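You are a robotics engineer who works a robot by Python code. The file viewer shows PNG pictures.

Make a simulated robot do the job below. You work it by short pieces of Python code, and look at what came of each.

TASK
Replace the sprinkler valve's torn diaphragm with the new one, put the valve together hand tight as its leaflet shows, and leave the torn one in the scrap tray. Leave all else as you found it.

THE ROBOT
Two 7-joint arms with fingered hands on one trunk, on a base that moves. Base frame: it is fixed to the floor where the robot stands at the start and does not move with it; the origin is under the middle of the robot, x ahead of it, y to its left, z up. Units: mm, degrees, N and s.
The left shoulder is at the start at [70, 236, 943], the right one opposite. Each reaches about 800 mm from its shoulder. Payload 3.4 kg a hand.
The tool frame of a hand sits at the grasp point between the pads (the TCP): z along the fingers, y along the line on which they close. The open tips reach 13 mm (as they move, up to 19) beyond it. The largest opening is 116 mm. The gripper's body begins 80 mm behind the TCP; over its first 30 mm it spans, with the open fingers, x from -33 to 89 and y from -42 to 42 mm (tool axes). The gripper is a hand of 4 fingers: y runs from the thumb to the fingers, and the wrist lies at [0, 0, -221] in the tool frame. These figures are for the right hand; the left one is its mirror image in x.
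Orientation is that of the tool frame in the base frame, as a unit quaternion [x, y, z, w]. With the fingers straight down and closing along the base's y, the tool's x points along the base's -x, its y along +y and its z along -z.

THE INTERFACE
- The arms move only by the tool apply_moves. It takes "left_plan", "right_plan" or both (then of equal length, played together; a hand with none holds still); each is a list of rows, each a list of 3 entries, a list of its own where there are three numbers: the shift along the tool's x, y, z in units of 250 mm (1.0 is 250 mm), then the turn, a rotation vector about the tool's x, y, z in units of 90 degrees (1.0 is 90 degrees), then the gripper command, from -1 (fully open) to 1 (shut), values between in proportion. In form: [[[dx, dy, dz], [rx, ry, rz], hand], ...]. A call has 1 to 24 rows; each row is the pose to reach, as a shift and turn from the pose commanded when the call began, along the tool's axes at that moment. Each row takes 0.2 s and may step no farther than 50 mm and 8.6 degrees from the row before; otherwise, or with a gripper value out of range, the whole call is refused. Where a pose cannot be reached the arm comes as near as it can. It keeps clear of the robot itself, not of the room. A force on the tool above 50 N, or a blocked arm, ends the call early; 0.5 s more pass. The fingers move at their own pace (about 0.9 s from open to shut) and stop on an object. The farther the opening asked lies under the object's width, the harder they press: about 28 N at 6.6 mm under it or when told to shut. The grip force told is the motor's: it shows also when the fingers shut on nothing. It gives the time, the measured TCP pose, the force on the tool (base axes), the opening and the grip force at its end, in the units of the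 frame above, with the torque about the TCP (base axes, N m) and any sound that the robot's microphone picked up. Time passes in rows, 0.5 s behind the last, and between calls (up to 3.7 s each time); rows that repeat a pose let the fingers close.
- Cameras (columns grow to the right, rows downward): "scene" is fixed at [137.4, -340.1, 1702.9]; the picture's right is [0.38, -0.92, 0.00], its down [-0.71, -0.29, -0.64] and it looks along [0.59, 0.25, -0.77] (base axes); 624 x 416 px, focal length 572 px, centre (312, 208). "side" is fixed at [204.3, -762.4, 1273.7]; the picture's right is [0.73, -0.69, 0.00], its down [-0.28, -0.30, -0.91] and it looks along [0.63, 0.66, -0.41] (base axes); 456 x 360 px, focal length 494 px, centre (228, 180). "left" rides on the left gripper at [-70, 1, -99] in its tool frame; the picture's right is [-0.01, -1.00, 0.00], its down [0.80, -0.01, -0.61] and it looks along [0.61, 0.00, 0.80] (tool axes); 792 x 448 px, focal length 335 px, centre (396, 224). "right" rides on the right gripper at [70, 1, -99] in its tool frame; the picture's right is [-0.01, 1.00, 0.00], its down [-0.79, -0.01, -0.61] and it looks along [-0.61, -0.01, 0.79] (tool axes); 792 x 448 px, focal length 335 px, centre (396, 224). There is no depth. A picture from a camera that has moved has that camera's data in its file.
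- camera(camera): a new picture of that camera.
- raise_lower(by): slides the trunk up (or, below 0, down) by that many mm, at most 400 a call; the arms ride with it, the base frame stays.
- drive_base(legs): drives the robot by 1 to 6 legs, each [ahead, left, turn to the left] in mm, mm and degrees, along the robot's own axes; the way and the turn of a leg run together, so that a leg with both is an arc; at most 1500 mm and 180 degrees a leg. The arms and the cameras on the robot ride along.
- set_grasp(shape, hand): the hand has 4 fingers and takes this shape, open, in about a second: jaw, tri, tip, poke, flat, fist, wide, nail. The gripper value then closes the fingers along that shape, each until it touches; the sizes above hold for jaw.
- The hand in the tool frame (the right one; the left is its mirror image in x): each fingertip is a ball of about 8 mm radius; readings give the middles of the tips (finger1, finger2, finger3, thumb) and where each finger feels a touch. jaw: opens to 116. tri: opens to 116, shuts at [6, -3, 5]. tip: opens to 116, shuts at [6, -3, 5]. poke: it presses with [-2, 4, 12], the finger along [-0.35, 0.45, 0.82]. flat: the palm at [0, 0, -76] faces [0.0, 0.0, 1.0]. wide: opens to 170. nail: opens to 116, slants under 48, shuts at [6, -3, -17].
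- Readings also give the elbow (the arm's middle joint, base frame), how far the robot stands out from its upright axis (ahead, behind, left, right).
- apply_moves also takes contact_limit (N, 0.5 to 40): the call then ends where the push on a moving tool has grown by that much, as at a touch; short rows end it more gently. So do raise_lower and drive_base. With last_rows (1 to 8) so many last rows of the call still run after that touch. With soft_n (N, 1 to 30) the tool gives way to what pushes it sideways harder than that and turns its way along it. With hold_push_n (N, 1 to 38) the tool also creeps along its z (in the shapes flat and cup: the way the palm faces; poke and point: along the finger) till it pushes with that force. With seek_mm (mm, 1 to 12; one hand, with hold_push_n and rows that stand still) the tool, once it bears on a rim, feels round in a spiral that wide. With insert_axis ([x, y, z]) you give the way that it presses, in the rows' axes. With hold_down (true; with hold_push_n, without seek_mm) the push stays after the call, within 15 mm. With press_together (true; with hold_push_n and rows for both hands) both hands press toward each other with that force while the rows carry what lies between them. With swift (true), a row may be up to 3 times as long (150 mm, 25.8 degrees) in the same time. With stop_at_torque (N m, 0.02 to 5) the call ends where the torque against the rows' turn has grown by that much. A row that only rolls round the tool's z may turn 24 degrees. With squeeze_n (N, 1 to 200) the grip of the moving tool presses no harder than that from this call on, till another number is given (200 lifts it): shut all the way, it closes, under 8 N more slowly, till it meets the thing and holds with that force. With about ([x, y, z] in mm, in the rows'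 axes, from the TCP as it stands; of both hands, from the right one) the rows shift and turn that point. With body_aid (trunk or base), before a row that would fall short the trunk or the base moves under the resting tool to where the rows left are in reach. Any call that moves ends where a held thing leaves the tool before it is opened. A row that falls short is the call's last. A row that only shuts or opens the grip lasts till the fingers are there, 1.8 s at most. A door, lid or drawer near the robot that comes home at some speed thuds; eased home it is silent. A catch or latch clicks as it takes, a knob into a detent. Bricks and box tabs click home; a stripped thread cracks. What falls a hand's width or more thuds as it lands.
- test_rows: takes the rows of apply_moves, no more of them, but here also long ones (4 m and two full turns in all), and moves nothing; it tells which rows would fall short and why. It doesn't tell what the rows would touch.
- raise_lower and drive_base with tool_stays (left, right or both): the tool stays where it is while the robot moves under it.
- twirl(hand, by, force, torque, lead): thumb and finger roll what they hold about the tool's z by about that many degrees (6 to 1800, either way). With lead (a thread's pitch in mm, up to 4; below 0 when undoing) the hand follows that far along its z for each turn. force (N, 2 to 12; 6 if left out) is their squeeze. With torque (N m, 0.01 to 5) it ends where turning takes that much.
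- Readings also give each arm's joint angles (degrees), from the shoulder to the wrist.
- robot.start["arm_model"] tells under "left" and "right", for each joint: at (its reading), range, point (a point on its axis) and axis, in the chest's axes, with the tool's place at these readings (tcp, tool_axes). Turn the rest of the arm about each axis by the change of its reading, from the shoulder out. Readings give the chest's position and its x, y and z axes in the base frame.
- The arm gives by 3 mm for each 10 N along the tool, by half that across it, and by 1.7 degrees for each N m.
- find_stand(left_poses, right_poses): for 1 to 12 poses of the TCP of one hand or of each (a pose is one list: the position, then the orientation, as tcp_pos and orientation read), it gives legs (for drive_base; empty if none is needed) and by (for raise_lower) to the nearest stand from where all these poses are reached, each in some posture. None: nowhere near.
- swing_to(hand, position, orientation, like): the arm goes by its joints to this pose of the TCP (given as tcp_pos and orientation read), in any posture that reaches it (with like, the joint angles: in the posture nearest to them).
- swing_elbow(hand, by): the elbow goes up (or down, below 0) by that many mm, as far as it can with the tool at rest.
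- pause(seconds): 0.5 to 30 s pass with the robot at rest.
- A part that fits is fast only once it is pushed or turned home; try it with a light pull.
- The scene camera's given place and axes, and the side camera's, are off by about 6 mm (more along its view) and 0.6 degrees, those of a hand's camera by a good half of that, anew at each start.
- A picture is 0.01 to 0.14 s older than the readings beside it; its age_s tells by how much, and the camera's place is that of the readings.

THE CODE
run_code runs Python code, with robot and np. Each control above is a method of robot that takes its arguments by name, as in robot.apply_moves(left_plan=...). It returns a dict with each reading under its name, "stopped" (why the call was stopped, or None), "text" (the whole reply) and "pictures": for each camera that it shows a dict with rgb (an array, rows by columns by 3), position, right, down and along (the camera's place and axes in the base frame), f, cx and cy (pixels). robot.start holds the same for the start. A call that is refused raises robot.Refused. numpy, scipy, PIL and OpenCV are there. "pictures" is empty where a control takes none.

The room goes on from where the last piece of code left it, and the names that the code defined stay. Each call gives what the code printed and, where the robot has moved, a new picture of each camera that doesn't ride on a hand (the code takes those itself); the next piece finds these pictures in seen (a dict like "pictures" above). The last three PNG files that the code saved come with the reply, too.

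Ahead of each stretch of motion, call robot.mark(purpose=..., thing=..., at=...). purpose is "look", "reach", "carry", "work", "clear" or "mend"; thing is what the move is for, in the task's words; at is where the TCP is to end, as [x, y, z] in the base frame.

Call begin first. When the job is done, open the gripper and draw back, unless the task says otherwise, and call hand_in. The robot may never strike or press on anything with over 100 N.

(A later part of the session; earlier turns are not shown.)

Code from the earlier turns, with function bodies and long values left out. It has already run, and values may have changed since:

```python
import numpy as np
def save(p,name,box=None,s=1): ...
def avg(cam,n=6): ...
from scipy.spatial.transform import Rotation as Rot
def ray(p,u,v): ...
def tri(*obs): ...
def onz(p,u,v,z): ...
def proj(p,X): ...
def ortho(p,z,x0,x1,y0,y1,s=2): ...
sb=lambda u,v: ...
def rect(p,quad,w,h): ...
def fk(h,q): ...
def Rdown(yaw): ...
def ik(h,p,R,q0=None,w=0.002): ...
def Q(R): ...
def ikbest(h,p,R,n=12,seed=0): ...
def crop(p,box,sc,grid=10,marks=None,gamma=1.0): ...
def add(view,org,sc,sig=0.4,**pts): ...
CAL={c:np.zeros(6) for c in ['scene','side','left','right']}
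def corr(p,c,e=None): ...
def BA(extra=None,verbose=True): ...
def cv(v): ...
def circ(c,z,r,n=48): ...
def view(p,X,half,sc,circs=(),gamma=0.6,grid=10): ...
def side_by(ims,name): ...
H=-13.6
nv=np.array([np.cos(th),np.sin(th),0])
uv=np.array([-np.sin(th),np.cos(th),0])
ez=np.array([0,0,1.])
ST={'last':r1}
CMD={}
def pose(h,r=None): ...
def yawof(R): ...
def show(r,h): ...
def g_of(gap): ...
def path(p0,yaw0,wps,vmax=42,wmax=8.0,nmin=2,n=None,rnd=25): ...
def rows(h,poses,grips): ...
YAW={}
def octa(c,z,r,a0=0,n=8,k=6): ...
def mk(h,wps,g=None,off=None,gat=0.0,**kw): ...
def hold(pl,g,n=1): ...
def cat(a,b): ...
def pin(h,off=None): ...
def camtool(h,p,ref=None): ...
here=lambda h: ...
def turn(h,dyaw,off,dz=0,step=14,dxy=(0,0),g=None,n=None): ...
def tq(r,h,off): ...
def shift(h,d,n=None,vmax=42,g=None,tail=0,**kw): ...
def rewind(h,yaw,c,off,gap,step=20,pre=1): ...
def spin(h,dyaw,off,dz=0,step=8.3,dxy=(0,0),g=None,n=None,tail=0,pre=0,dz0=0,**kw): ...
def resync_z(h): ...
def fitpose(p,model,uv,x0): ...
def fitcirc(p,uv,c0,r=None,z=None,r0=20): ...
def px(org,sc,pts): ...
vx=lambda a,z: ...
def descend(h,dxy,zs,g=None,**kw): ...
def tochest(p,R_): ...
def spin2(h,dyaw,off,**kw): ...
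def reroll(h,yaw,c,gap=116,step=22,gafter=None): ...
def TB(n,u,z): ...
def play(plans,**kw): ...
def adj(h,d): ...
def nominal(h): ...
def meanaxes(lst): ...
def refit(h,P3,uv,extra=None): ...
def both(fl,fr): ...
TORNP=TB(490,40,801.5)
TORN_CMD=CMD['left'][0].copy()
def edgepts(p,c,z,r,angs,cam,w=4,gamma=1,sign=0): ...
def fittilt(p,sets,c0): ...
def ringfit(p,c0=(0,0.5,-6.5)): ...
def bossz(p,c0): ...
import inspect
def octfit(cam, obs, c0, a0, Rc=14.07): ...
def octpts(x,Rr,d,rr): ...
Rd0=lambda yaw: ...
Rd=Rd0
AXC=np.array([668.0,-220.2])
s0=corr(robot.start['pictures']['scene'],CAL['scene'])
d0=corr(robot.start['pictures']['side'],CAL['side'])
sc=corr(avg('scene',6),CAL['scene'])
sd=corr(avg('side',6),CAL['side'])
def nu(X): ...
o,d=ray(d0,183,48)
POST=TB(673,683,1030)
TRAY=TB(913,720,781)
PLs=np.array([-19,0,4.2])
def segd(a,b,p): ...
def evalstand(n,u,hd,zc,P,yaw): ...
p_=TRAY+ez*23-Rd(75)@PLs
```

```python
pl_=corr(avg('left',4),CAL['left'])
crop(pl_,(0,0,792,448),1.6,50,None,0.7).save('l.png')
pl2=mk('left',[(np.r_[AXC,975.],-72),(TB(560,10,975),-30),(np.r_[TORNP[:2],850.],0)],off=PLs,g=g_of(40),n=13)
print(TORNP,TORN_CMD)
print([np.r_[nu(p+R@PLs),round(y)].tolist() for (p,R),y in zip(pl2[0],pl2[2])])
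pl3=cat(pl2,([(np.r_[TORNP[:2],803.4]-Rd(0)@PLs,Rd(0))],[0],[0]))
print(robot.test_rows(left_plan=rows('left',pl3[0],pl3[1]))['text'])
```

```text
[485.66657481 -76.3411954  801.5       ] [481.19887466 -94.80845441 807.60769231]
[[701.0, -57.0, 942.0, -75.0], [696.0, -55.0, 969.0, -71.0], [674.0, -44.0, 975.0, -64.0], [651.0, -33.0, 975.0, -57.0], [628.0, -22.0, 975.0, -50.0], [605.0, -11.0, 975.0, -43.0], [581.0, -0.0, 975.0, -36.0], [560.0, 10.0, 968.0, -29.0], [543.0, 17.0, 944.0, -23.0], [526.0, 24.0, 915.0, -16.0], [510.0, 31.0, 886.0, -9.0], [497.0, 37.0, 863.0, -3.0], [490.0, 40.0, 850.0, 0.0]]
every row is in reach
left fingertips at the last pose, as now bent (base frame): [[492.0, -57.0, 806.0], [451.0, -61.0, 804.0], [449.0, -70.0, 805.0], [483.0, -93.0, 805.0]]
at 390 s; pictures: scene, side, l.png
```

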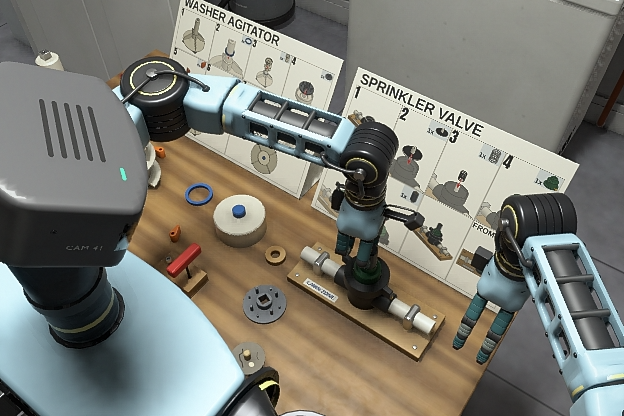

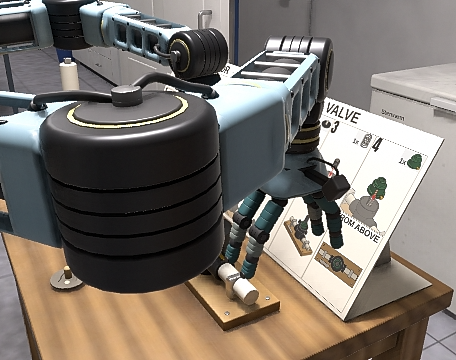

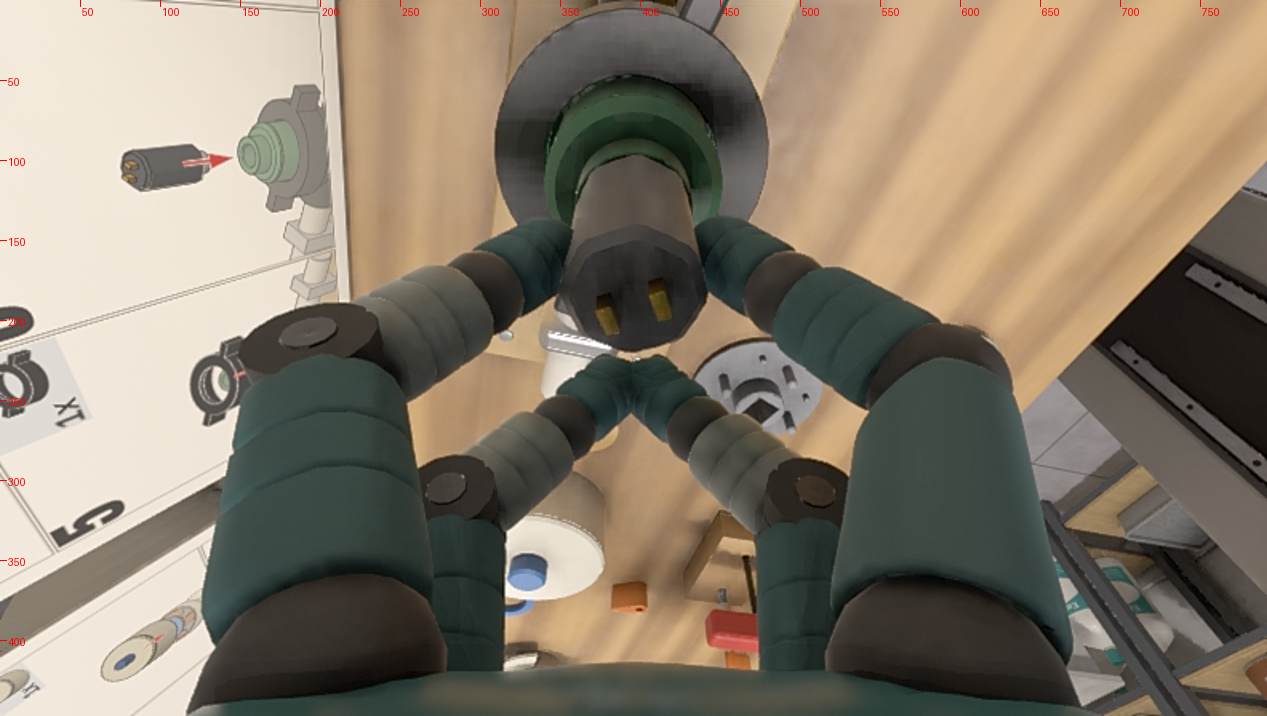

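```python
for w in [(660,315),(700,275),(792,330),(670,290)]: print('floor',nu(onz(pl_,*w,0)))
robot.mark(purpose="clear",thing="solenoid",at=list(map(float,np.r_[AXC,975.]-Rd(-72)@PLs)))
p0,R0=CMD['left'];g50=g_of(50)
pl2=mk('left',[(np.r_[AXC,982.],-74),(TB(570,5,975),-32),(np.r_[TORNP[:2]+[-1.2,1.5],850.],0)],off=PLs,g=g50,n=14)
gs=[g50]*5+[g_of(34)]*9
print([np.r_[nu(p+R@PLs),round(y)].tolist() for (p,R),y in zip(pl2[0],pl2[2])])
pl2=cat(([(p0,R0)],[g50],[YAW['left']]),(pl2[0],gs,pl2[2]))
robot.mark(purpose="reach",thing="torn diaphragm",at=list(map(float,np.r_[TORNP[:2],803.4]-Rd(0)@PLs)))
r=play({'left':pl2});show(r,'left');print(pin('left',PLs))
pl_=corr(avg('left',4),CAL['left']);save(pl_,'l.png')
view(pl_,np.r_[TORNP[:2],795],(100,85),4.5,[circ(TORNP[:2],806,5),circ(TORNP[:2],784,29.7)],gamma=0.7).save('a.png')
```

```text
floor [-896.  888.    0.]
floor [-862.  604.    0.]
floor [-1651.   823.     0.]
floor [-807.  720.    0.]
[[701.0, -57.0, 942.0, -76.0], [699.0, -56.0, 969.0, -74.0], [681.0, -47.0, 981.0, -67.0], [660.0, -38.0, 980.0, -61.0], [640.0, -28.0, 979.0, -54.0], [619.0, -18.0, 978.0, -48.0], [599.0, -8.0, 977.0, -41.0], [578.0, 1.0, 973.0, -35.0], [560.0, 10.0, 959.0, -28.0], [543.0, 17.0, 934.0, -21.0], [526.0, 24.0, 908.0, -15.0], [509.0, 32.0, 882.0, -8.0], [496.0, 38.0, 862.0, -3.0], [488.0, 41.0, 850.0, 0.0]]
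  read-cmd left [1.8 1.8 2.5]
left t 393.9 stop: None 
  p [467.8 -68.6 856.7] yaw -0.4 z [-0.005  0.009 -1.   ] F [0.1, -0.1, -0.5] T [0.0, 0.0, 0.0] gap 33.1 grip 0.1 
  tips [[-18.0, 25.5, 5.1], [19.6, 25.1, 5.3], [19.4, -25.0, 4.7], [-18.5, -25.1, 4.8]] 
  q [97.1, 14.0, -110.6, 134.4, -98.0, 71.9, 30.3] trunk 1152.6
  | left joints allow a turn about the tool's z of: [200.0, -140.0]
[486.2 -73.2 852.4]
at 394 s; pictures: scene, side, l.png, a.png
```

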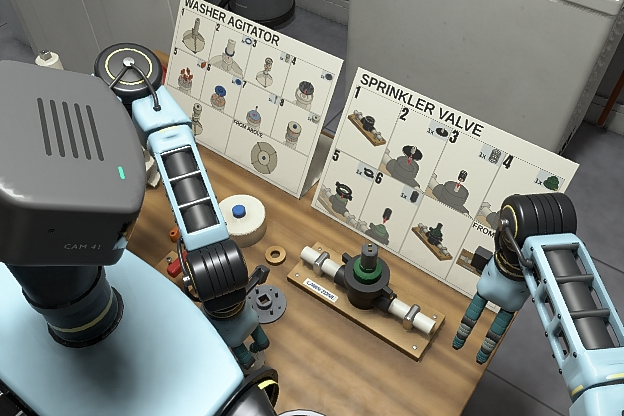

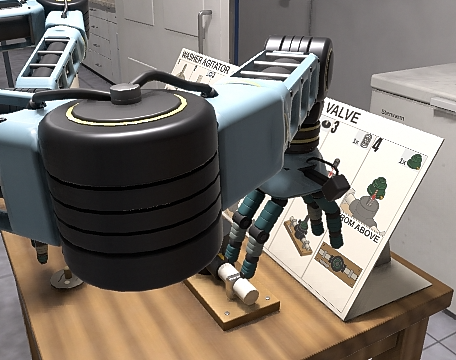

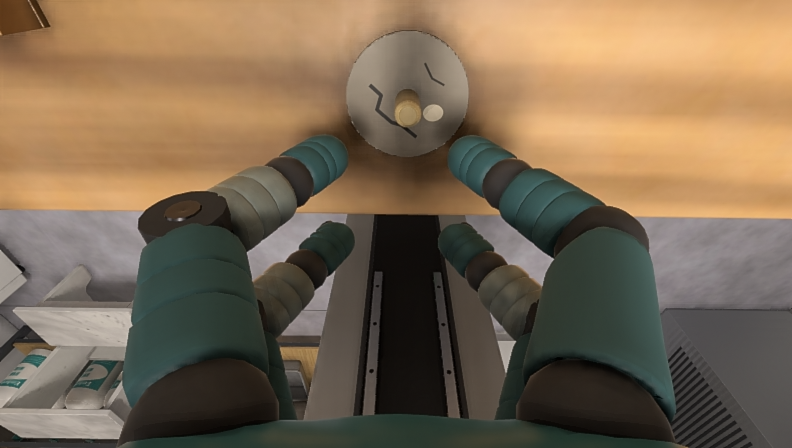

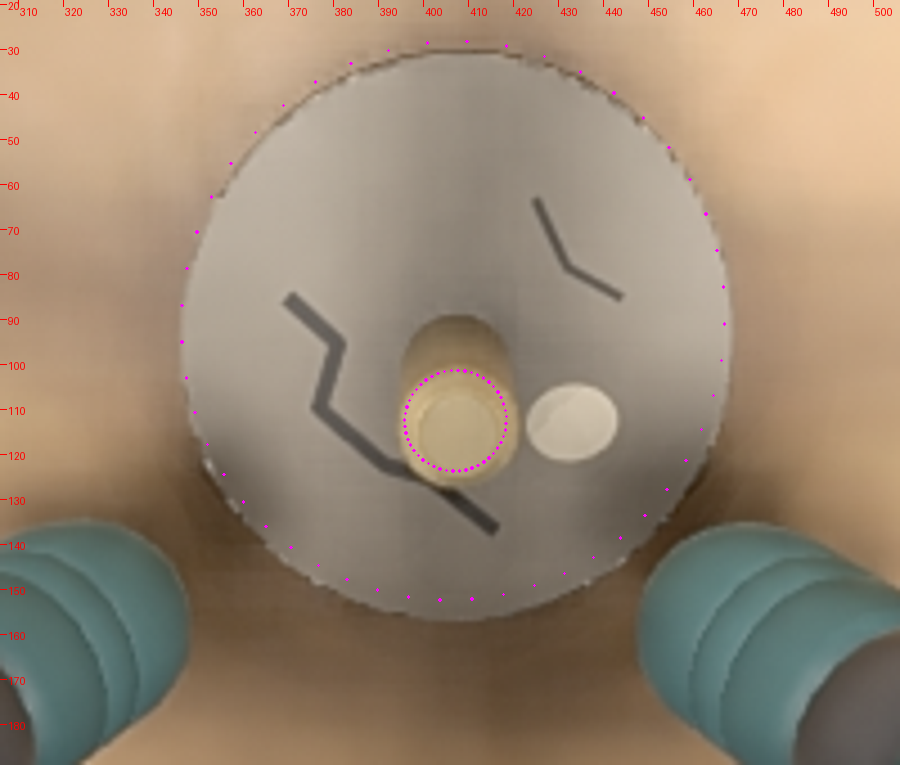

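```python
o=(307,19);s=4.5
print(proj(pl_,np.r_[TORNP[:2],795]))
disc=px(o,s,[(181,330),(222,195),(320,88),(455,50),(600,95),(700,205),(733,340),(705,470),(590,582),(460,620),(320,583),(208,465)])
cd=fitcirc(pl_,disc,np.r_[TORNP[:2],788],r=29.7);print(cd)
st=onz(pl_,407.7,114.3,806);print('stem',st.round(1),'pinch',pin('left',PLs))
cc=(st[:2]+cd[0][:2])/2
pc=CMD['left'][0]+CMD['left'][1]@PLs
d=np.r_[cc-pin('left',PLs)[:2],0];print(d.round(1))
tg=np.r_[pc[:2]+d[:2],801.3]
pl2=mk('left',[(tg+ez*14,0),(tg,0)],off=PLs,n=5)
r=play({'left':pl2},contact_limit=6) if False else play({'left':pl2});show(r,'left');print(pin('left',PLs))
pl_=corr(avg('left',3),CAL['left']);crop(pl_,(290,30,510,250),4,10,None,0.7).save('a.png')
```

```text
[406.82564082 104.46610947]
(array([485.06, -77.09, 788.4 ]), 29.7, np.float64(0.6))
stem [484.9 -76.4 806. ] pinch [486.2 -73.2 852.4]
[-1.2 -3.5  0. ]
  read-cmd left [1.1 1.8 2.4]
left t 395.4 stop: None 
  p [465.9 -72.1 807.9] yaw -0.4 z [-0.003  0.01  -1.   ] F [-0.3, 0.4, 0.3] T [-0.02, -0.05, 0.01] gap 33.1 grip 0.1 
  tips [[-18.0, 25.5, 5.1], [19.6, 25.1, 5.3], [19.4, -25.0, 4.7], [-18.5, -25.1, 4.8]] 
  q [93.4, 10.1, -117.4, 130.3, -105.0, 67.8, 32.1] trunk 1147.9
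  | left joints allow a turn about the tool's z of: [210.0, -170.0]
[484.3 -76.7 803.6]
at 395 s; pictures: scene, side, a.png
```

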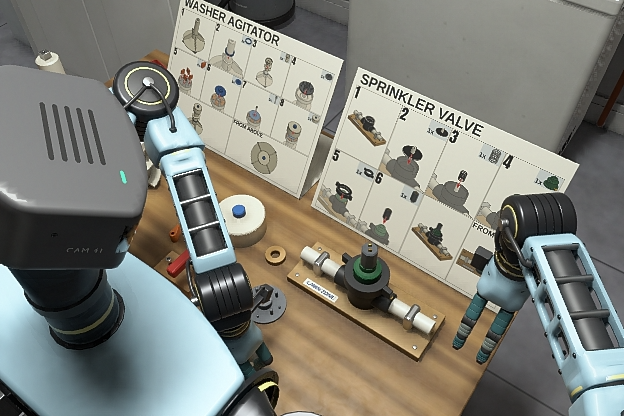

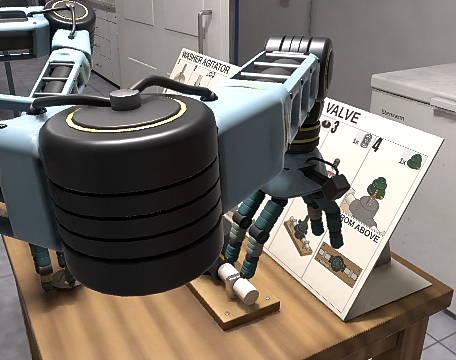

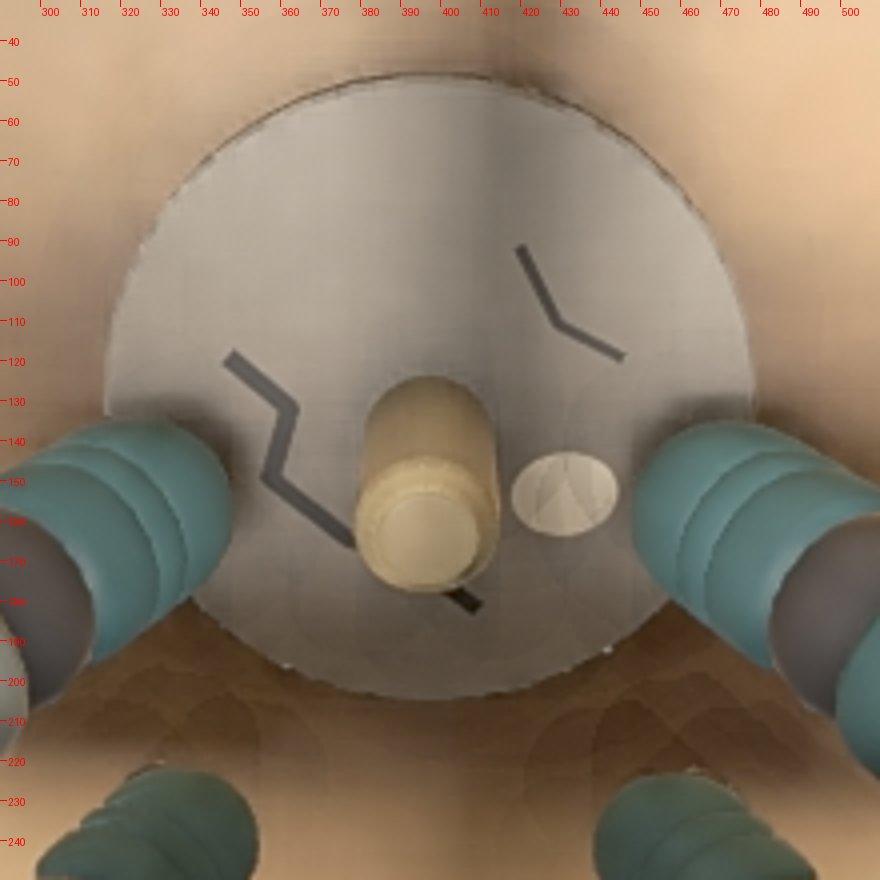

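```python
p0,R0=CMD['left']
r=play({'left':([(p0,R0)]*3,[1]*3,[YAW['left']]*3)},squeeze_n=12);show(r,'left')
c0=p0+R0@PLs
tg=TB(545,90,905)
pl2=mk('left',[(c0+ez*30+nv*3,0),(tg,20)],off=PLs,n=7)
print([np.r_[nu(p+R@PLs),round(y)].tolist() for (p,R),y in zip(pl2[0],pl2[2])])
print(robot.test_rows(left_plan=rows('left',pl2[0],pl2[1]))['text'])
pl_=corr(avg('left',3),CAL['left']);crop(pl_,(290,30,510,250),4,10,None,0.7).save('a.png')
```

```text
read-cmd left [1.3 1.8 1.9]
left t 397.4 stop: None 
  p [466.1 -72.1 807.4] yaw -0.4 z [-0.005  0.009 -1.   ] F [0.3, 0.9, -0.8] T [0.02, -0.01, -0.02] gap 5.2 grip 7.9 
  tips [[-19.5, 11.6, 4.1], [18.9, 5.8, 3.5], [18.7, -5.8, 4.2], [-18.7, -11.2, 4.2]] 
  q [93.4, 10.2, -117.5, 130.3, -105.2, 67.7, 32.1] trunk 1147.9
  | left_mean force: [-0.09, 0.06, -0.07]
  | left_touch: [[-19.5, 5.5, 4.8], -, -, [-20.3, -4.9, 4.2]]
  | left joints allow a turn about the tool's z of: [210.0, -170.0]
[[489.0, 37.0, 812.0, 0.0], [493.0, 40.0, 831.0, 1.0], [505.0, 51.0, 850.0, 5.0], [517.0, 63.0, 867.0, 10.0], [529.0, 75.0, 884.0, 14.0], [539.0, 85.0, 897.0, 18.0], [545.0, 90.0, 905.0, 20.0]]
every row is in reach
left fingertips at the last pose, as now bent (base frame): [[552.0, -29.0, 906.0], [514.0, -38.0, 906.0], [516.0, -50.0, 906.0], [554.0, -51.0, 906.0]]
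at 397 s; pictures: scene, side, a.png
```

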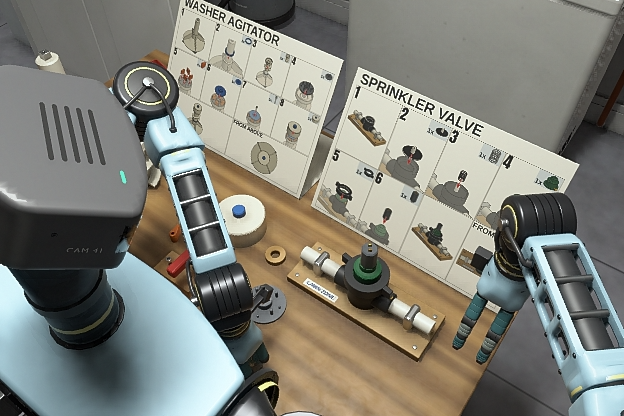

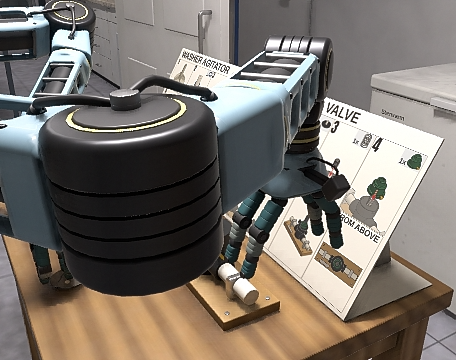

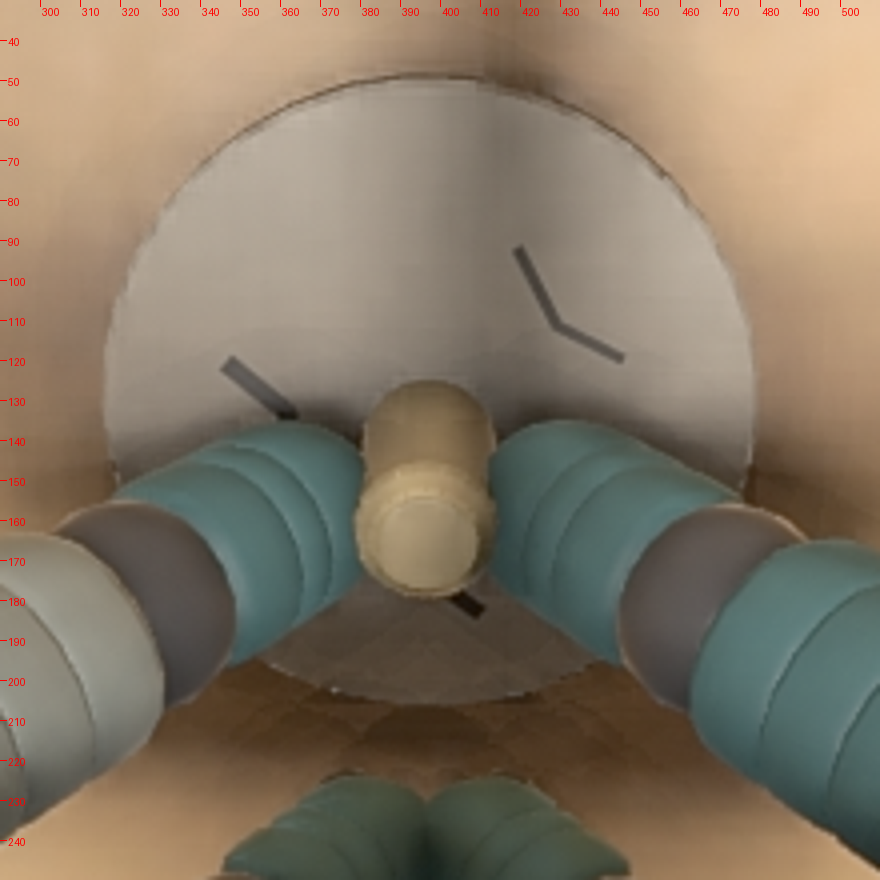

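```python
print('T handle',[ (nu(tri((s0 if k else sc,*a),(sd,*b))[0]),tri((s0 if k else sc,*a),(sd,*b))[1]) for k,a,b in [(0,(171,270),(50,193)),(0,(196,247),(86,186))]])
base=np.array(ST['last']['robot x, y, heading']);b0=np.r_[base[:2],0];print(nu(b0),base[2]-H)
def rel(p): 
    C=Rot.from_euler('z',base[2],degrees=True).as_matrix();return C.T@(np.array(p)-b0)
pL=rel(pin('left',PLs));pR=rel(pose('right')[0]);print(pL,pR)
for k in np.linspace(0,1,6):
    C=Rot.from_euler('z',base[2]-30*k,degrees=True).as_matrix();b=b0+k*(TB(245,525,0)-b0)
    print(round(k,1),nu(b+C@pL+110*ez),nu(b+C@pR+110*ez),'corners',[nu(b+C@np.array([x,y,0]))[:2].tolist() for x,y in [(263,220),(-263,220),(-263,-220)]])
evalstand(245,525,-30,1258,TRAY+ez*23,75)
```

```text
T handle [(array([510., 224., 863.]), [2.8, 2.8]), (array([577., 225., 860.]), [0.6, 0.6])]
[249.  27.   0.] -0.09999999999999964
[240.31308403  13.19058917 803.1       ] [ 451.70711437 -293.26208897  948.8       ]
0.0 [489.  39. 913.] [ 700. -267. 1059.] corners [[512.0, 246.0], [-14.0, 247.0], [-15.0, -193.0]]
0.2 [488. 114. 913.] [ 666. -213. 1059.] corners [[533.0, 317.0], [10.0, 373.0], [-37.0, -65.0]]
0.4 [485. 188. 913.] [ 627. -155. 1059.] corners [[550.0, 386.0], [36.0, 496.0], [-56.0, 66.0]]
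0.6 [479. 264. 913.] [ 585.  -93. 1059.] corners [[565.0, 453.0], [65.0, 616.0], [-72.0, 198.0]]
0.8 [470. 339. 913.] [ 538.  -27. 1059.] corners [[576.0, 519.0], [95.0, 734.0], [-84.0, 332.0]]
1.0 [460. 416. 913.] [ 489.   45. 1059.] corners [[583.0, 583.0], [128.0, 847.0], [-93.0, 467.0]]
  q [ 55.  58. -80.  59. -95.  64.  15.] sh [ 428.  696. 1258.] el [ 659.  813. 1165.] wr [ 907.  699. 1028.] post dist 188 145
  q [ 39.   5.  49.  59. -26. -89. 151.] sh [ 428.  696. 1258.] el [ 611.  642. 1060.] wr [ 909.  701. 1034.] post dist 80 37
at 397 s; pictures: none, as the robot has not moved
```

```python
robot.mark(purpose="carry",thing="torn diaphragm to the scrap tray",at=list(map(float,TRAY+ez*23-Rd(75)@PLs)))
r=robot.raise_lower(by=120);ST['last']=r;show(r,'left');print(pose('right')[0])
pl_=corr(avg('left',3),CAL['left']);save(pl_,'l.png')
th=np.radians(-30);S=np.array([[np.sin(th),-(1-np.cos(th))],[1-np.cos(th),np.sin(th)]])/th
leg=np.linalg.solve(S,[-6,498]);print(leg)
```

```text
left t 399.7 stop: None 
  p [465.4 -73.3 926.5] yaw -0.4 z [-0.005  0.009 -1.   ] F [0.2, -0.2, -1.3] T [0.0, 0.01, 0.03] gap 5.2 grip 11.7 
  tips [[-19.5, 11.6, 4.1], [18.4, 4.8, 2.9], [19.3, -5.9, 3.2], [-18.7, -11.2, 4.2]] 
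  q [93.1, 10.1, -117.4, 130.2, -105.3, 67.9, 32.2] trunk 1267.9
  | left_touch: [[-19.9, 5.7, 3.4], -, -, [-19.7, -5.1, 3.9]]
[ 618.9 -426.7 1067.5]
[-136.23838682  484.99941477]
at 400 s; pictures: scene, side, l.png
```

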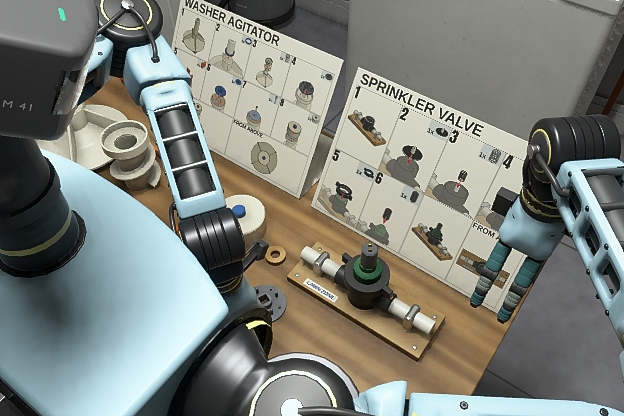

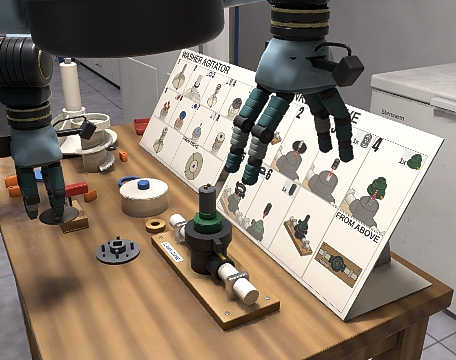

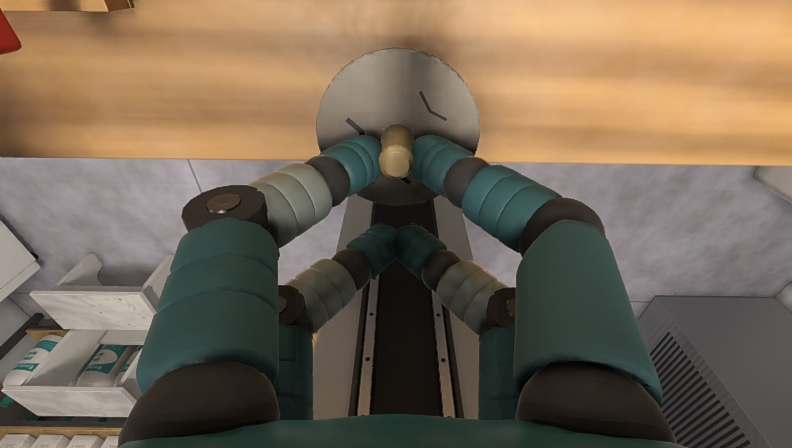

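```python
for w in [(40,262),(0,222),(95,255),(168,258),(30,292),(655,297),(757,172)]:
    print(w,[nu(onz(pl_,*w,z)).tolist() for z in (0,200,400)])
bx=np.array([TB(n,u,z) for n,u,z in [(128,847,0),(-93,467,0),(-14,247,0),(-120,700,0),(50,900,0),(128,847,300),(-93,467,300),(-14,247,300)]])
print(proj(pl_,bx).round(0))
crop(pl_,(0,130,300,448),3,50,proj(pl_,bx),0.8).save('a.png')
```

```text
(40, 262) [[-478.0, 1574.0, 0.0], [-279.0, 1274.0, 200.0], [-80.0, 973.0, 400.0]]
(0, 222) [[-262.0, 1590.0, 0.0], [-105.0, 1287.0, 200.0], [52.0, 984.0, 400.0]]
(95, 255) [[-433.0, 1312.0, 0.0], [-243.0, 1063.0, 200.0], [-52.0, 814.0, 400.0]]
(168, 258) [[-446.0, 1009.0, 0.0], [-253.0, 819.0, 200.0], [-60.0, 629.0, 400.0]]
(30, 292) [[-674.0, 1748.0, 0.0], [-436.0, 1414.0, 200.0], [-199.0, 1080.0, 400.0]]
(655, 297) [[-660.0, -1143.0, 0.0], [-426.0, -912.0, 200.0], [-191.0, -681.0, 400.0]]
(757, 172) [[-13.0, -1181.0, 0.0], [95.0, -942.0, 200.0], [203.0, -704.0, 400.0]]
[[144. 127.]
 [278. 188.]
 [338. 168.]
 [216. 193.]
 [139. 150.]
 [ 71. 173.]
 [248. 243.]
 [321. 222.]]
at 400 s; pictures: a.png
```

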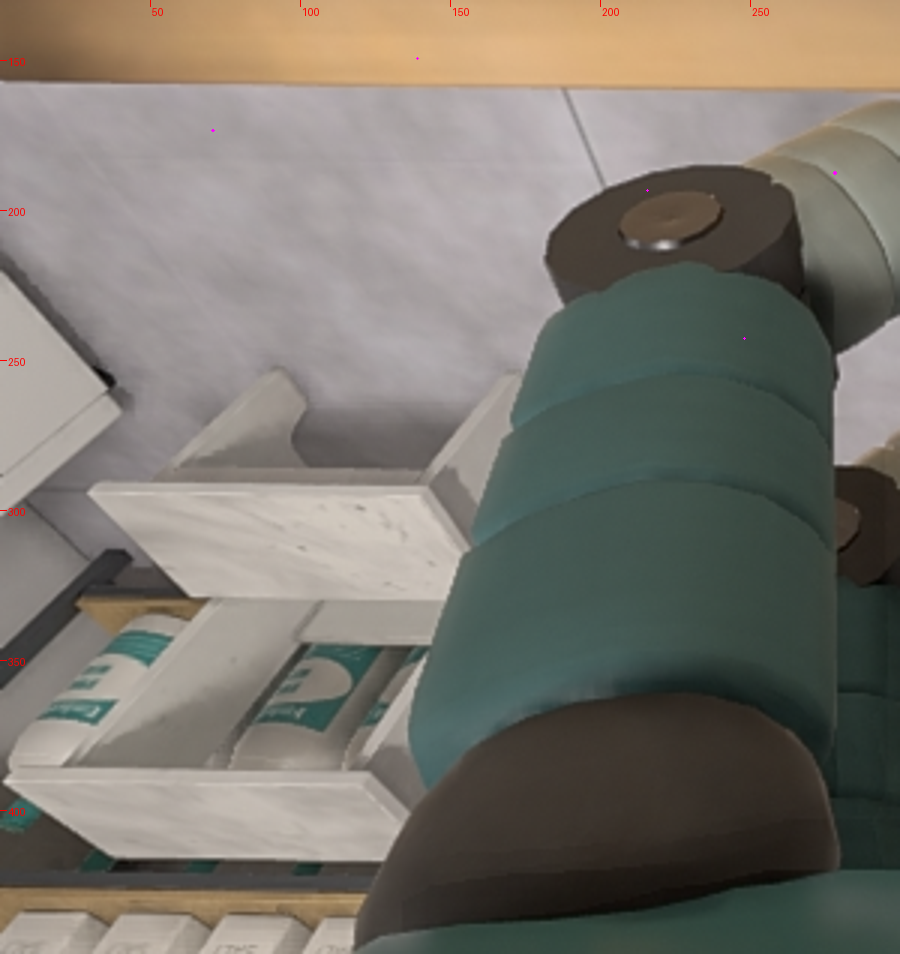

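```python
r=robot.drive_base(legs=[[float(leg[0]),float(leg[1]),-30.]]);ST['last']=r;show(r,'left')
b=r['robot x, y, heading'];print(b,nu(np.r_[b[:2],0]),b[2]-H,'pinch',nu(pin('left',PLs)),'right',nu(pose('right')[0]),r['left_elbow'],nu(np.array(r['left_elbow'])))
pl_=corr(avg('left',3),CAL['left']);save(pl_,'l.png')
pr=corr(avg('right',3),CAL['right']);save(pr,'r.png')
```

```text
left t 403.1 stop: None 
  p [523.  301.  926.6] yaw -30.4 z [ 0.001  0.008 -1.   ] F [0.2, 0.5, 0.0] T [0.02, 0.0, -0.02] gap 5.2 grip 11.1 
  tips [[-19.5, 11.6, 4.1], [18.4, 4.8, 2.9], [19.3, -5.9, 3.2], [-18.7, -11.2, 4.2]] 
  q [93.2, 10.2, -117.4, 130.4, -105.3, 67.9, 32.2] trunk 1268.5
  | left_touch: [[-20.8, 6.7, 3.5], -, -, [-19.6, -5.1, 4.5]]
[356.1, 443.9, -44.0] [242. 515.   0.] -30.4 pinch [454. 406. 922.] right [ 485.   34. 1069.] [785.3, 395.3, 1271.4] [ 670.  569. 1271.]
at 403 s; pictures: scene, side, l.png, r.png
```

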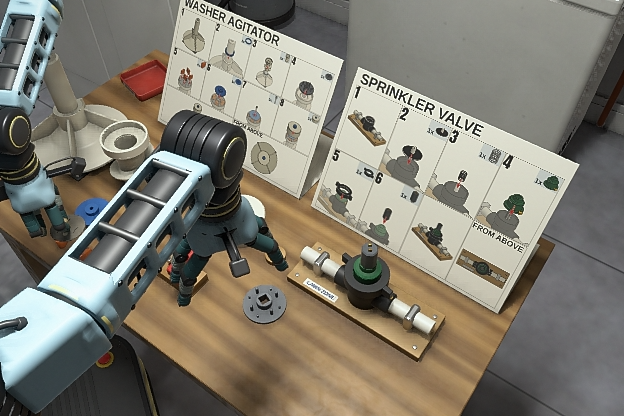

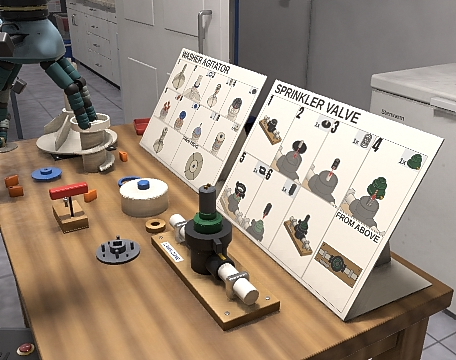

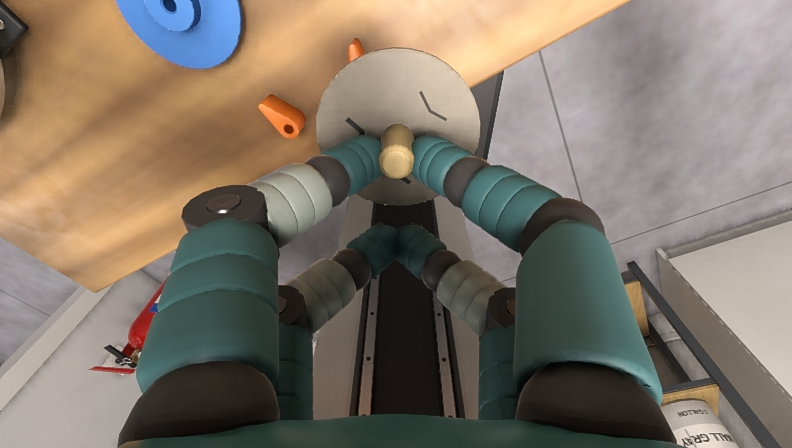

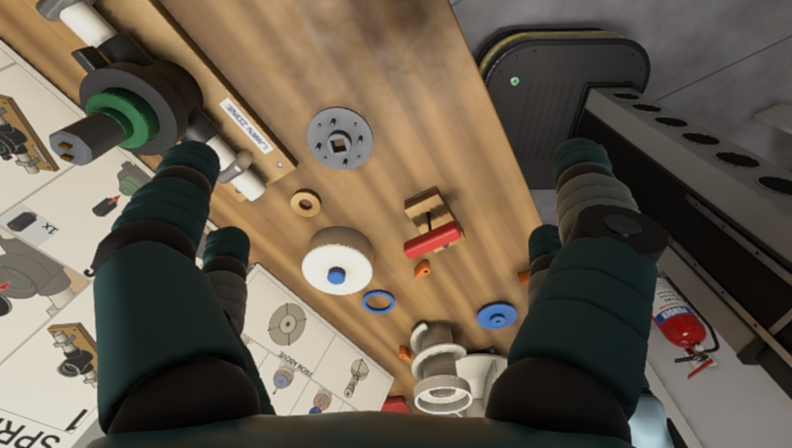

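```python
sc=corr(avg('scene',6),CAL['scene']);sd=corr(avg('side',6),CAL['side'])
o1,da=ray(sc,158,120);_,db=ray(sc,179.5,2);nrm=np.cross(da,db)
o2,d2=ray(sd,183,48);t=((o1-o2)@nrm)/(d2@nrm);print('leaflet top-left',nu(o2+t*d2))
for w in [(120.3,75.5),(155.5,59.5),(140,96)]: print(nu(onz(sc,*w,801)))
pm,Rm=pose('left');YAW['left']=yawof(Rm);CMD['left']=(pm,Rd(YAW['left']))
pm,Rm=pose('right');YAW['right']=yawof(Rm);CMD['right']=(pm,Rd(YAW['right']))
wp=[(TB(560,455,1030),-5),(TB(790,620,1075),45),(TB(903,712,1050),72),(TB(911,719,890),75)]
pl2=mk('left',wp,off=PLs,vmax=46)
print(len(pl2[0]),[np.r_[nu(p+R@PLs),round(y)].tolist() for (p,R),y in zip(pl2[0],pl2[2])])
print(robot.test_rows(left_plan=rows('left',pl2[0][:24],pl2[1][:24]))['text'])
evalstand(242,515,-30.4,1268,TRAY+ez*23,75)
```

```text
leaflet top-left [ 976.  605. 1043.]
[879. 783. 801.]
[978. 759. 801.]
[852. 684. 801.]
18 [[468.0, 412.0, 936.0, -27.0], [492.0, 424.0, 961.0, -21.0], [522.0, 438.0, 992.0, -14.0], [553.0, 452.0, 1022.0, -7.0], [589.0, 476.0, 1036.0, 1.0], [626.0, 502.0, 1043.0, 9.0], [662.0, 528.0, 1050.0, 17.0], [698.0, 554.0, 1057.0, 25.0], [735.0, 581.0, 1064.0, 33.0], [771.0, 607.0, 1071.0, 41.0], [806.0, 633.0, 1071.0, 49.0], [840.0, 660.0, 1064.0, 57.0], [873.0, 687.0, 1057.0, 65.0], [902.0, 711.0, 1038.0, 72.0], [906.0, 715.0, 992.0, 73.0], [908.0, 717.0, 947.0, 74.0], [910.0, 718.0, 910.0, 75.0], [911.0, 719.0, 890.0, 75.0]]
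every row is in reach
left fingertips at the last pose, as now bent (base frame): [[1044.0, 491.0, 892.0], [1032.0, 454.0, 892.0], [1041.0, 449.0, 892.0], [1064.0, 480.0, 892.0]]
  q [ 53.  58. -79.  55. -95.  63.  12.] sh [ 427.  684. 1268.] el [ 656.  802. 1171.] wr [ 908.  708. 1028.] post dist 185 143
  q [ 44.   4.  61.  55. -36. -84. 146.] sh [ 427.  684. 1268.] el [ 620.  622. 1083.] wr [ 909.  703. 1030.] post dist 97 60
at 403 s; pictures: scene, side
```

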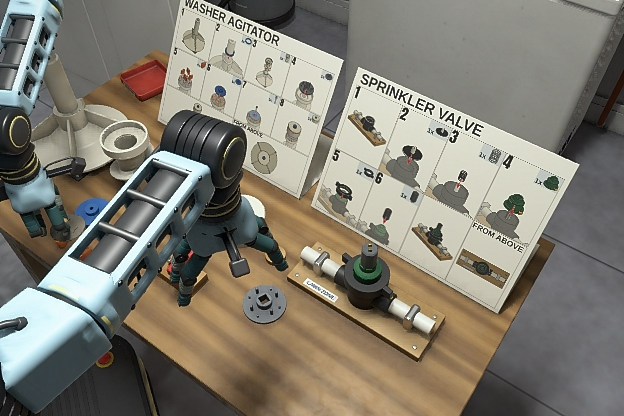

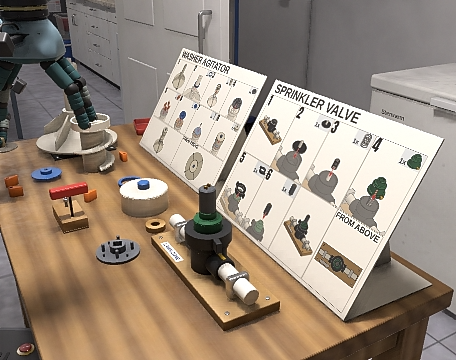

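```python
r=play({'left':pl2});show(r,'left');print('pinch',nu(pin('left',PLs)),'elbow',nu(np.array(r['left_elbow'])))
pl_=corr(avg('left',4),CAL['left']);save(pl_,'l.png')
```

```text
read-cmd left [ 2.4  0.3 -0.7]
left t 407.9 stop: None 
  p [1047.8  468.2  893.5] yaw 74.8 z [-0.001  0.009 -1.   ] F [0.0, 0.7, -0.3] T [0.03, 0.0, -0.02] gap 5.2 grip 12.2 
  tips [[-19.1, 11.2, 3.6], [18.4, 4.8, 2.9], [19.3, -5.9, 3.2], [-19.1, -10.5, 3.7]] 
  q [89.0, 64.7, -119.1, 69.2, -79.2, 62.2, 17.1] trunk 1270.9
  | left_touch: [[-19.9, 6.2, 3.5], -, -, [-19.9, -6.2, 4.2]]
  | left joints allow a turn about the tool's z of: [190.0, -150.0]
pinch [913. 720. 889.] elbow [ 663.  822. 1257.]
at 408 s; pictures: scene, side, l.png
```

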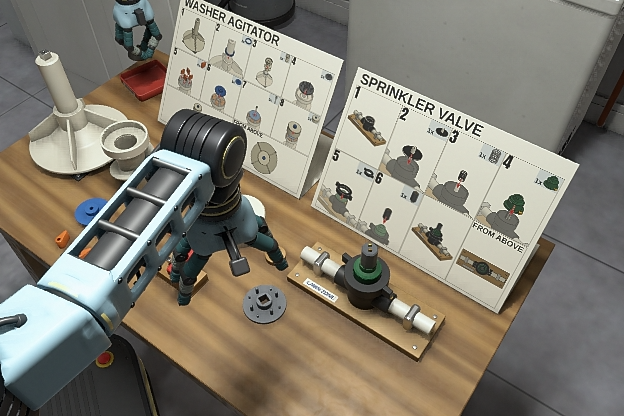

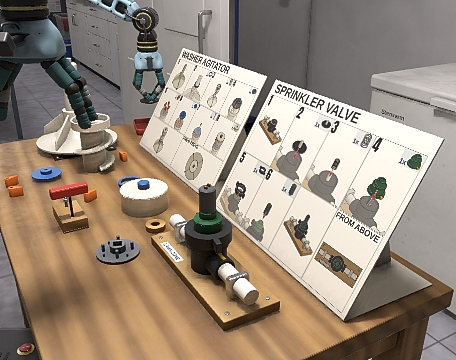

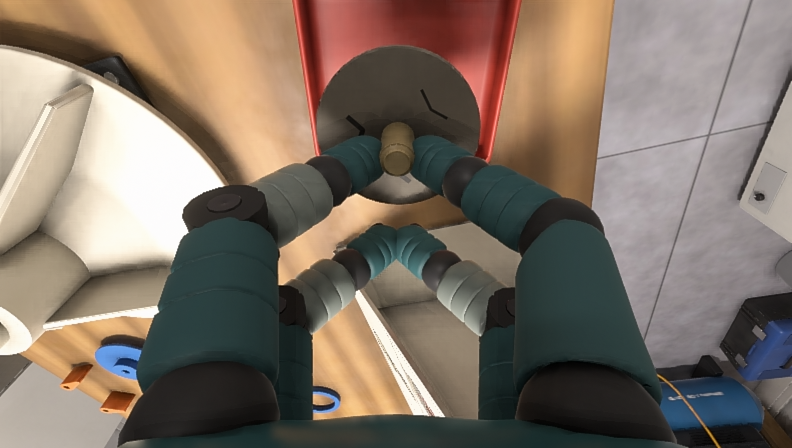

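```python
crop(pl_,(270,0,550,220),3.5,20,None,0.7).save('a.png')
pc=pin('left',PLs);Rm=Rd(75)
for w in [(296,2),(317,152),(518.5,2),(488,155),(480,162)]:
    X=onz(pl_,*w,801);print(w,nu(X),'tool xy from pinch',(Rm.T@(X-pc))[:2].round(1))
for w in [(120.3,75.5),(155.5,59.5),(140,96)]:
    X=onz(sc,*w,801);print('scene',(Rm.T@(X-pc))[:2].round(1))
```

```text
(296, 2) [875. 769. 801.] tool xy from pinch [-38.   49.6]
(317, 152) [855. 695. 801.] tool xy from pinch [39.4 49.9]
(518.5, 2) [978. 743. 801.] tool xy from pinch [-38.9 -56.5]
(488, 155) [957. 667. 801.] tool xy from pinch [ 40.1 -55.7]
(480, 162) [951. 663. 801.] tool xy from pinch [ 44.9 -51.5]
scene [-52.5  49.6]
scene [-54.8 -52.1]
scene [50.7 49.6]
at 408 s; pictures: a.png
```

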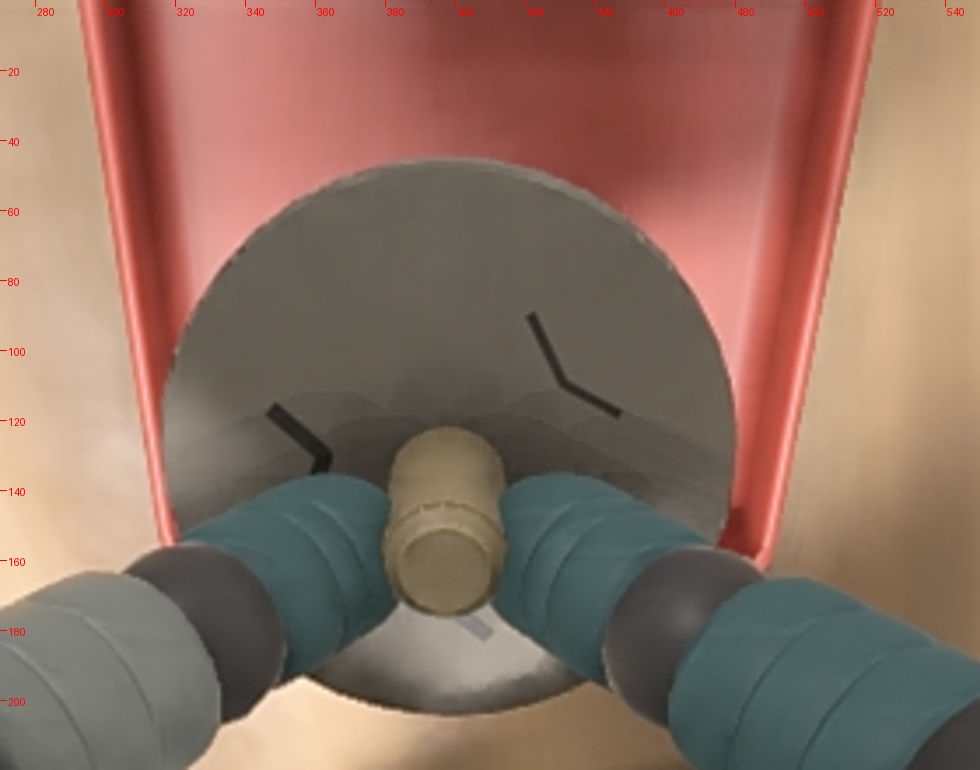

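```python
d=Rd(75)@np.array([-11,-3,0.])
r=shift('left',d+ez*(816-889),n=5)
print('elbow',nu(np.array(r['left_elbow'])),pin('left',PLs))
r=descend('left',(0,0),[2.5,5,7,9,11,13,15],contact_limit=2)
print('elbow',nu(np.array(r['left_elbow'])),pin('left',PLs))
pl_=corr(avg('left',4),CAL['left']);save(pl_,'l.png')
```

```text
read-cmd left [-0.   0.8  2.8]
left t 409.4 stop: None 
  p [1053.3  477.   824. ] yaw 74.8 z [-0.002  0.008 -1.   ] F [0.2, -0.4, -0.3] T [0.0, 0.01, 0.0] gap 5.2 grip 12.2 
  tips [[-19.1, 11.2, 3.6], [18.4, 4.8, 2.9], [19.3, -5.9, 3.2], [-19.1, -10.5, 3.7]] 
  q [76.0, 57.1, -117.1, 55.3, -72.6, 54.2, 9.6] trunk 1270.9
  | left_touch: [[-19.5, 6.1, 4.4], -, -, [-19.5, -6.3, 4.1]]
  | left joints allow a turn about the tool's z of: [180.0, -160.0]
elbow [ 669.  791. 1216.] [1062.4  493.7  819.9]
  cmd now [1053.3  476.2  809.7   75. ]
left t 411.6 stop: stopped in row 7 (left hand): the force on the tool changed by as much as was asked; the commanded pose now lies on the row's line, as far along as the tool got 
  p [1052.9  476.6  809.7] yaw 74.8 z [-0.001  0.009 -1.   ] F [0.1, -0.8, 0.4] T [0.01, 0.0, -0.01] gap 5.2 grip 12.6 
  tips [[-19.1, 11.2, 3.6], [18.4, 4.8, 2.9], [19.3, -5.9, 3.2], [-19.1, -10.5, 3.7]] 
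  q [73.4, 55.1, -116.5, 52.2, -71.3, 53.1, 8.3] trunk 1270.9
  | left_touch: [[-20.1, 6.2, 3.9], -, -, [-20.5, -6.6, 3.5]]
  | left joints allow a turn about the tool's z of: [180.0, -170.0]
  | stopped in row 7 (left hand): the force on the tool changed by as much as was asked; the commanded pose now lies on the row's line, as far along as the tool got
elbow [ 672.  783. 1211.] [1062.1  493.3  805.6]
at 412 s; pictures: scene, side, l.png
```

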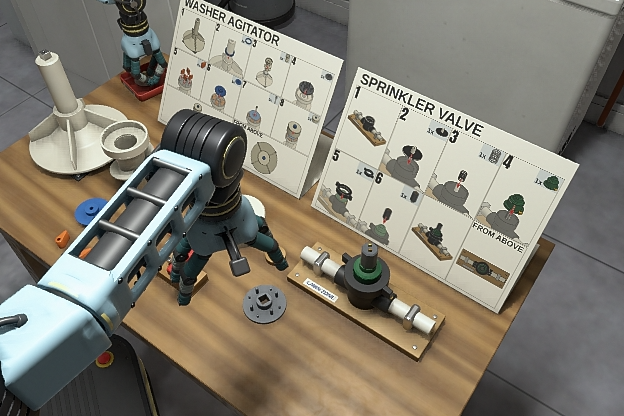

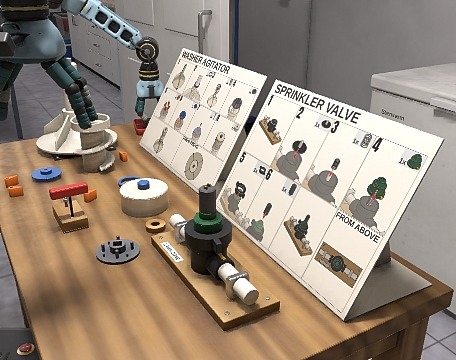

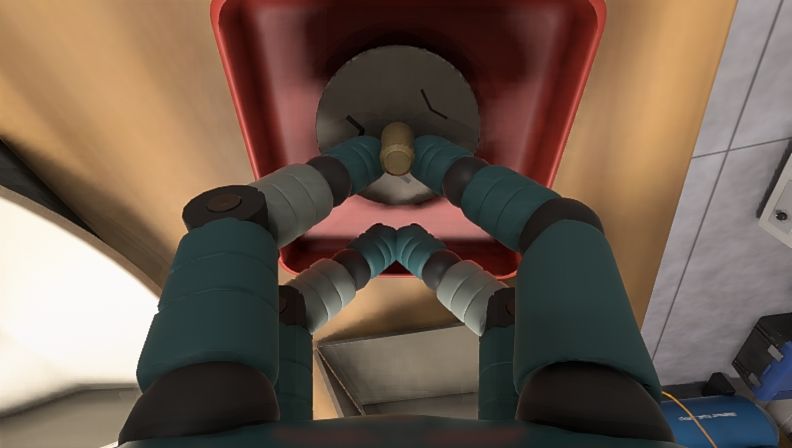

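```python
p0,R0=CMD['left'];c0=p0+R0@PLs
end=TB(850,725,1085)
robot.mark(purpose="clear",thing="torn diaphragm in the scrap tray",at=list(map(float,end-Rd(75)@PLs)))
g34=g_of(34)
pl2=mk('left',[(c0+ez*130,75),(end,75)],off=PLs,g=g34,n=9)
gs=[g34]*3+[-1]*6
print([np.r_[nu(p+R@PLs),round(y)].tolist() for (p,R),y in zip(pl2[0],pl2[2])])
pl2=cat(([(p0,R0)]*2,[g34]*2,[YAW['left']]*2),(pl2[0],gs,pl2[2]))
r=play({'left':pl2});show(r,'left')
pl_=corr(avg('left',4),CAL['left']);save(pl_,'l.png')
sc=corr(avg('scene',6),CAL['scene']);sd=corr(avg('side',6),CAL['side'])
side_by([crop(s0,(105,40,185,125),6,0,None,0.8),crop(sc,(105,40,185,125),6,0,None,0.8)],'a.png')
pr=corr(avg('right',4),CAL['right'])
side_by([crop(s0,(290,215,450,365),3.5,0,None,0.7),crop(sc,(290,215,450,365),3.5,0,None,0.7),crop(sd,(150,170,290,335),3.2,0,None,0.7)],'b.png')
```

```text
[[917.0, 729.0, 823.0, 75.0], [917.0, 729.0, 854.0, 75.0], [917.0, 729.0, 893.0, 75.0], [915.0, 729.0, 932.0, 75.0], [902.0, 728.0, 969.0, 75.0], [886.0, 727.0, 1005.0, 75.0], [870.0, 726.0, 1040.0, 75.0], [857.0, 725.0, 1069.0, 75.0], [850.0, 725.0, 1085.0, 75.0]]
  read-cmd left [ 1.5 -3.  -0.3]
left t 415.2 stop: None 
  p [ 989.   485.1 1088.9] yaw 74.9 z [ 0.     0.007 -1.   ] F [-0.2, -0.1, -0.5] T [0.04, 0.0, 0.04] gap 116.1 grip 0.1 
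  tips [[-19.0, 66.0, 4.9], [18.7, 65.8, 4.2], [19.2, -65.5, 4.8], [-18.1, -66.3, 5.8]] 
  q [109.2, 84.5, -103.7, 97.9, -87.8, 95.3, 28.4] trunk 1270.9
  | left joints allow a turn about the tool's z of: [200.0, -140.0]
at 415 s; pictures: scene, side, l.png, a.png, b.png
```

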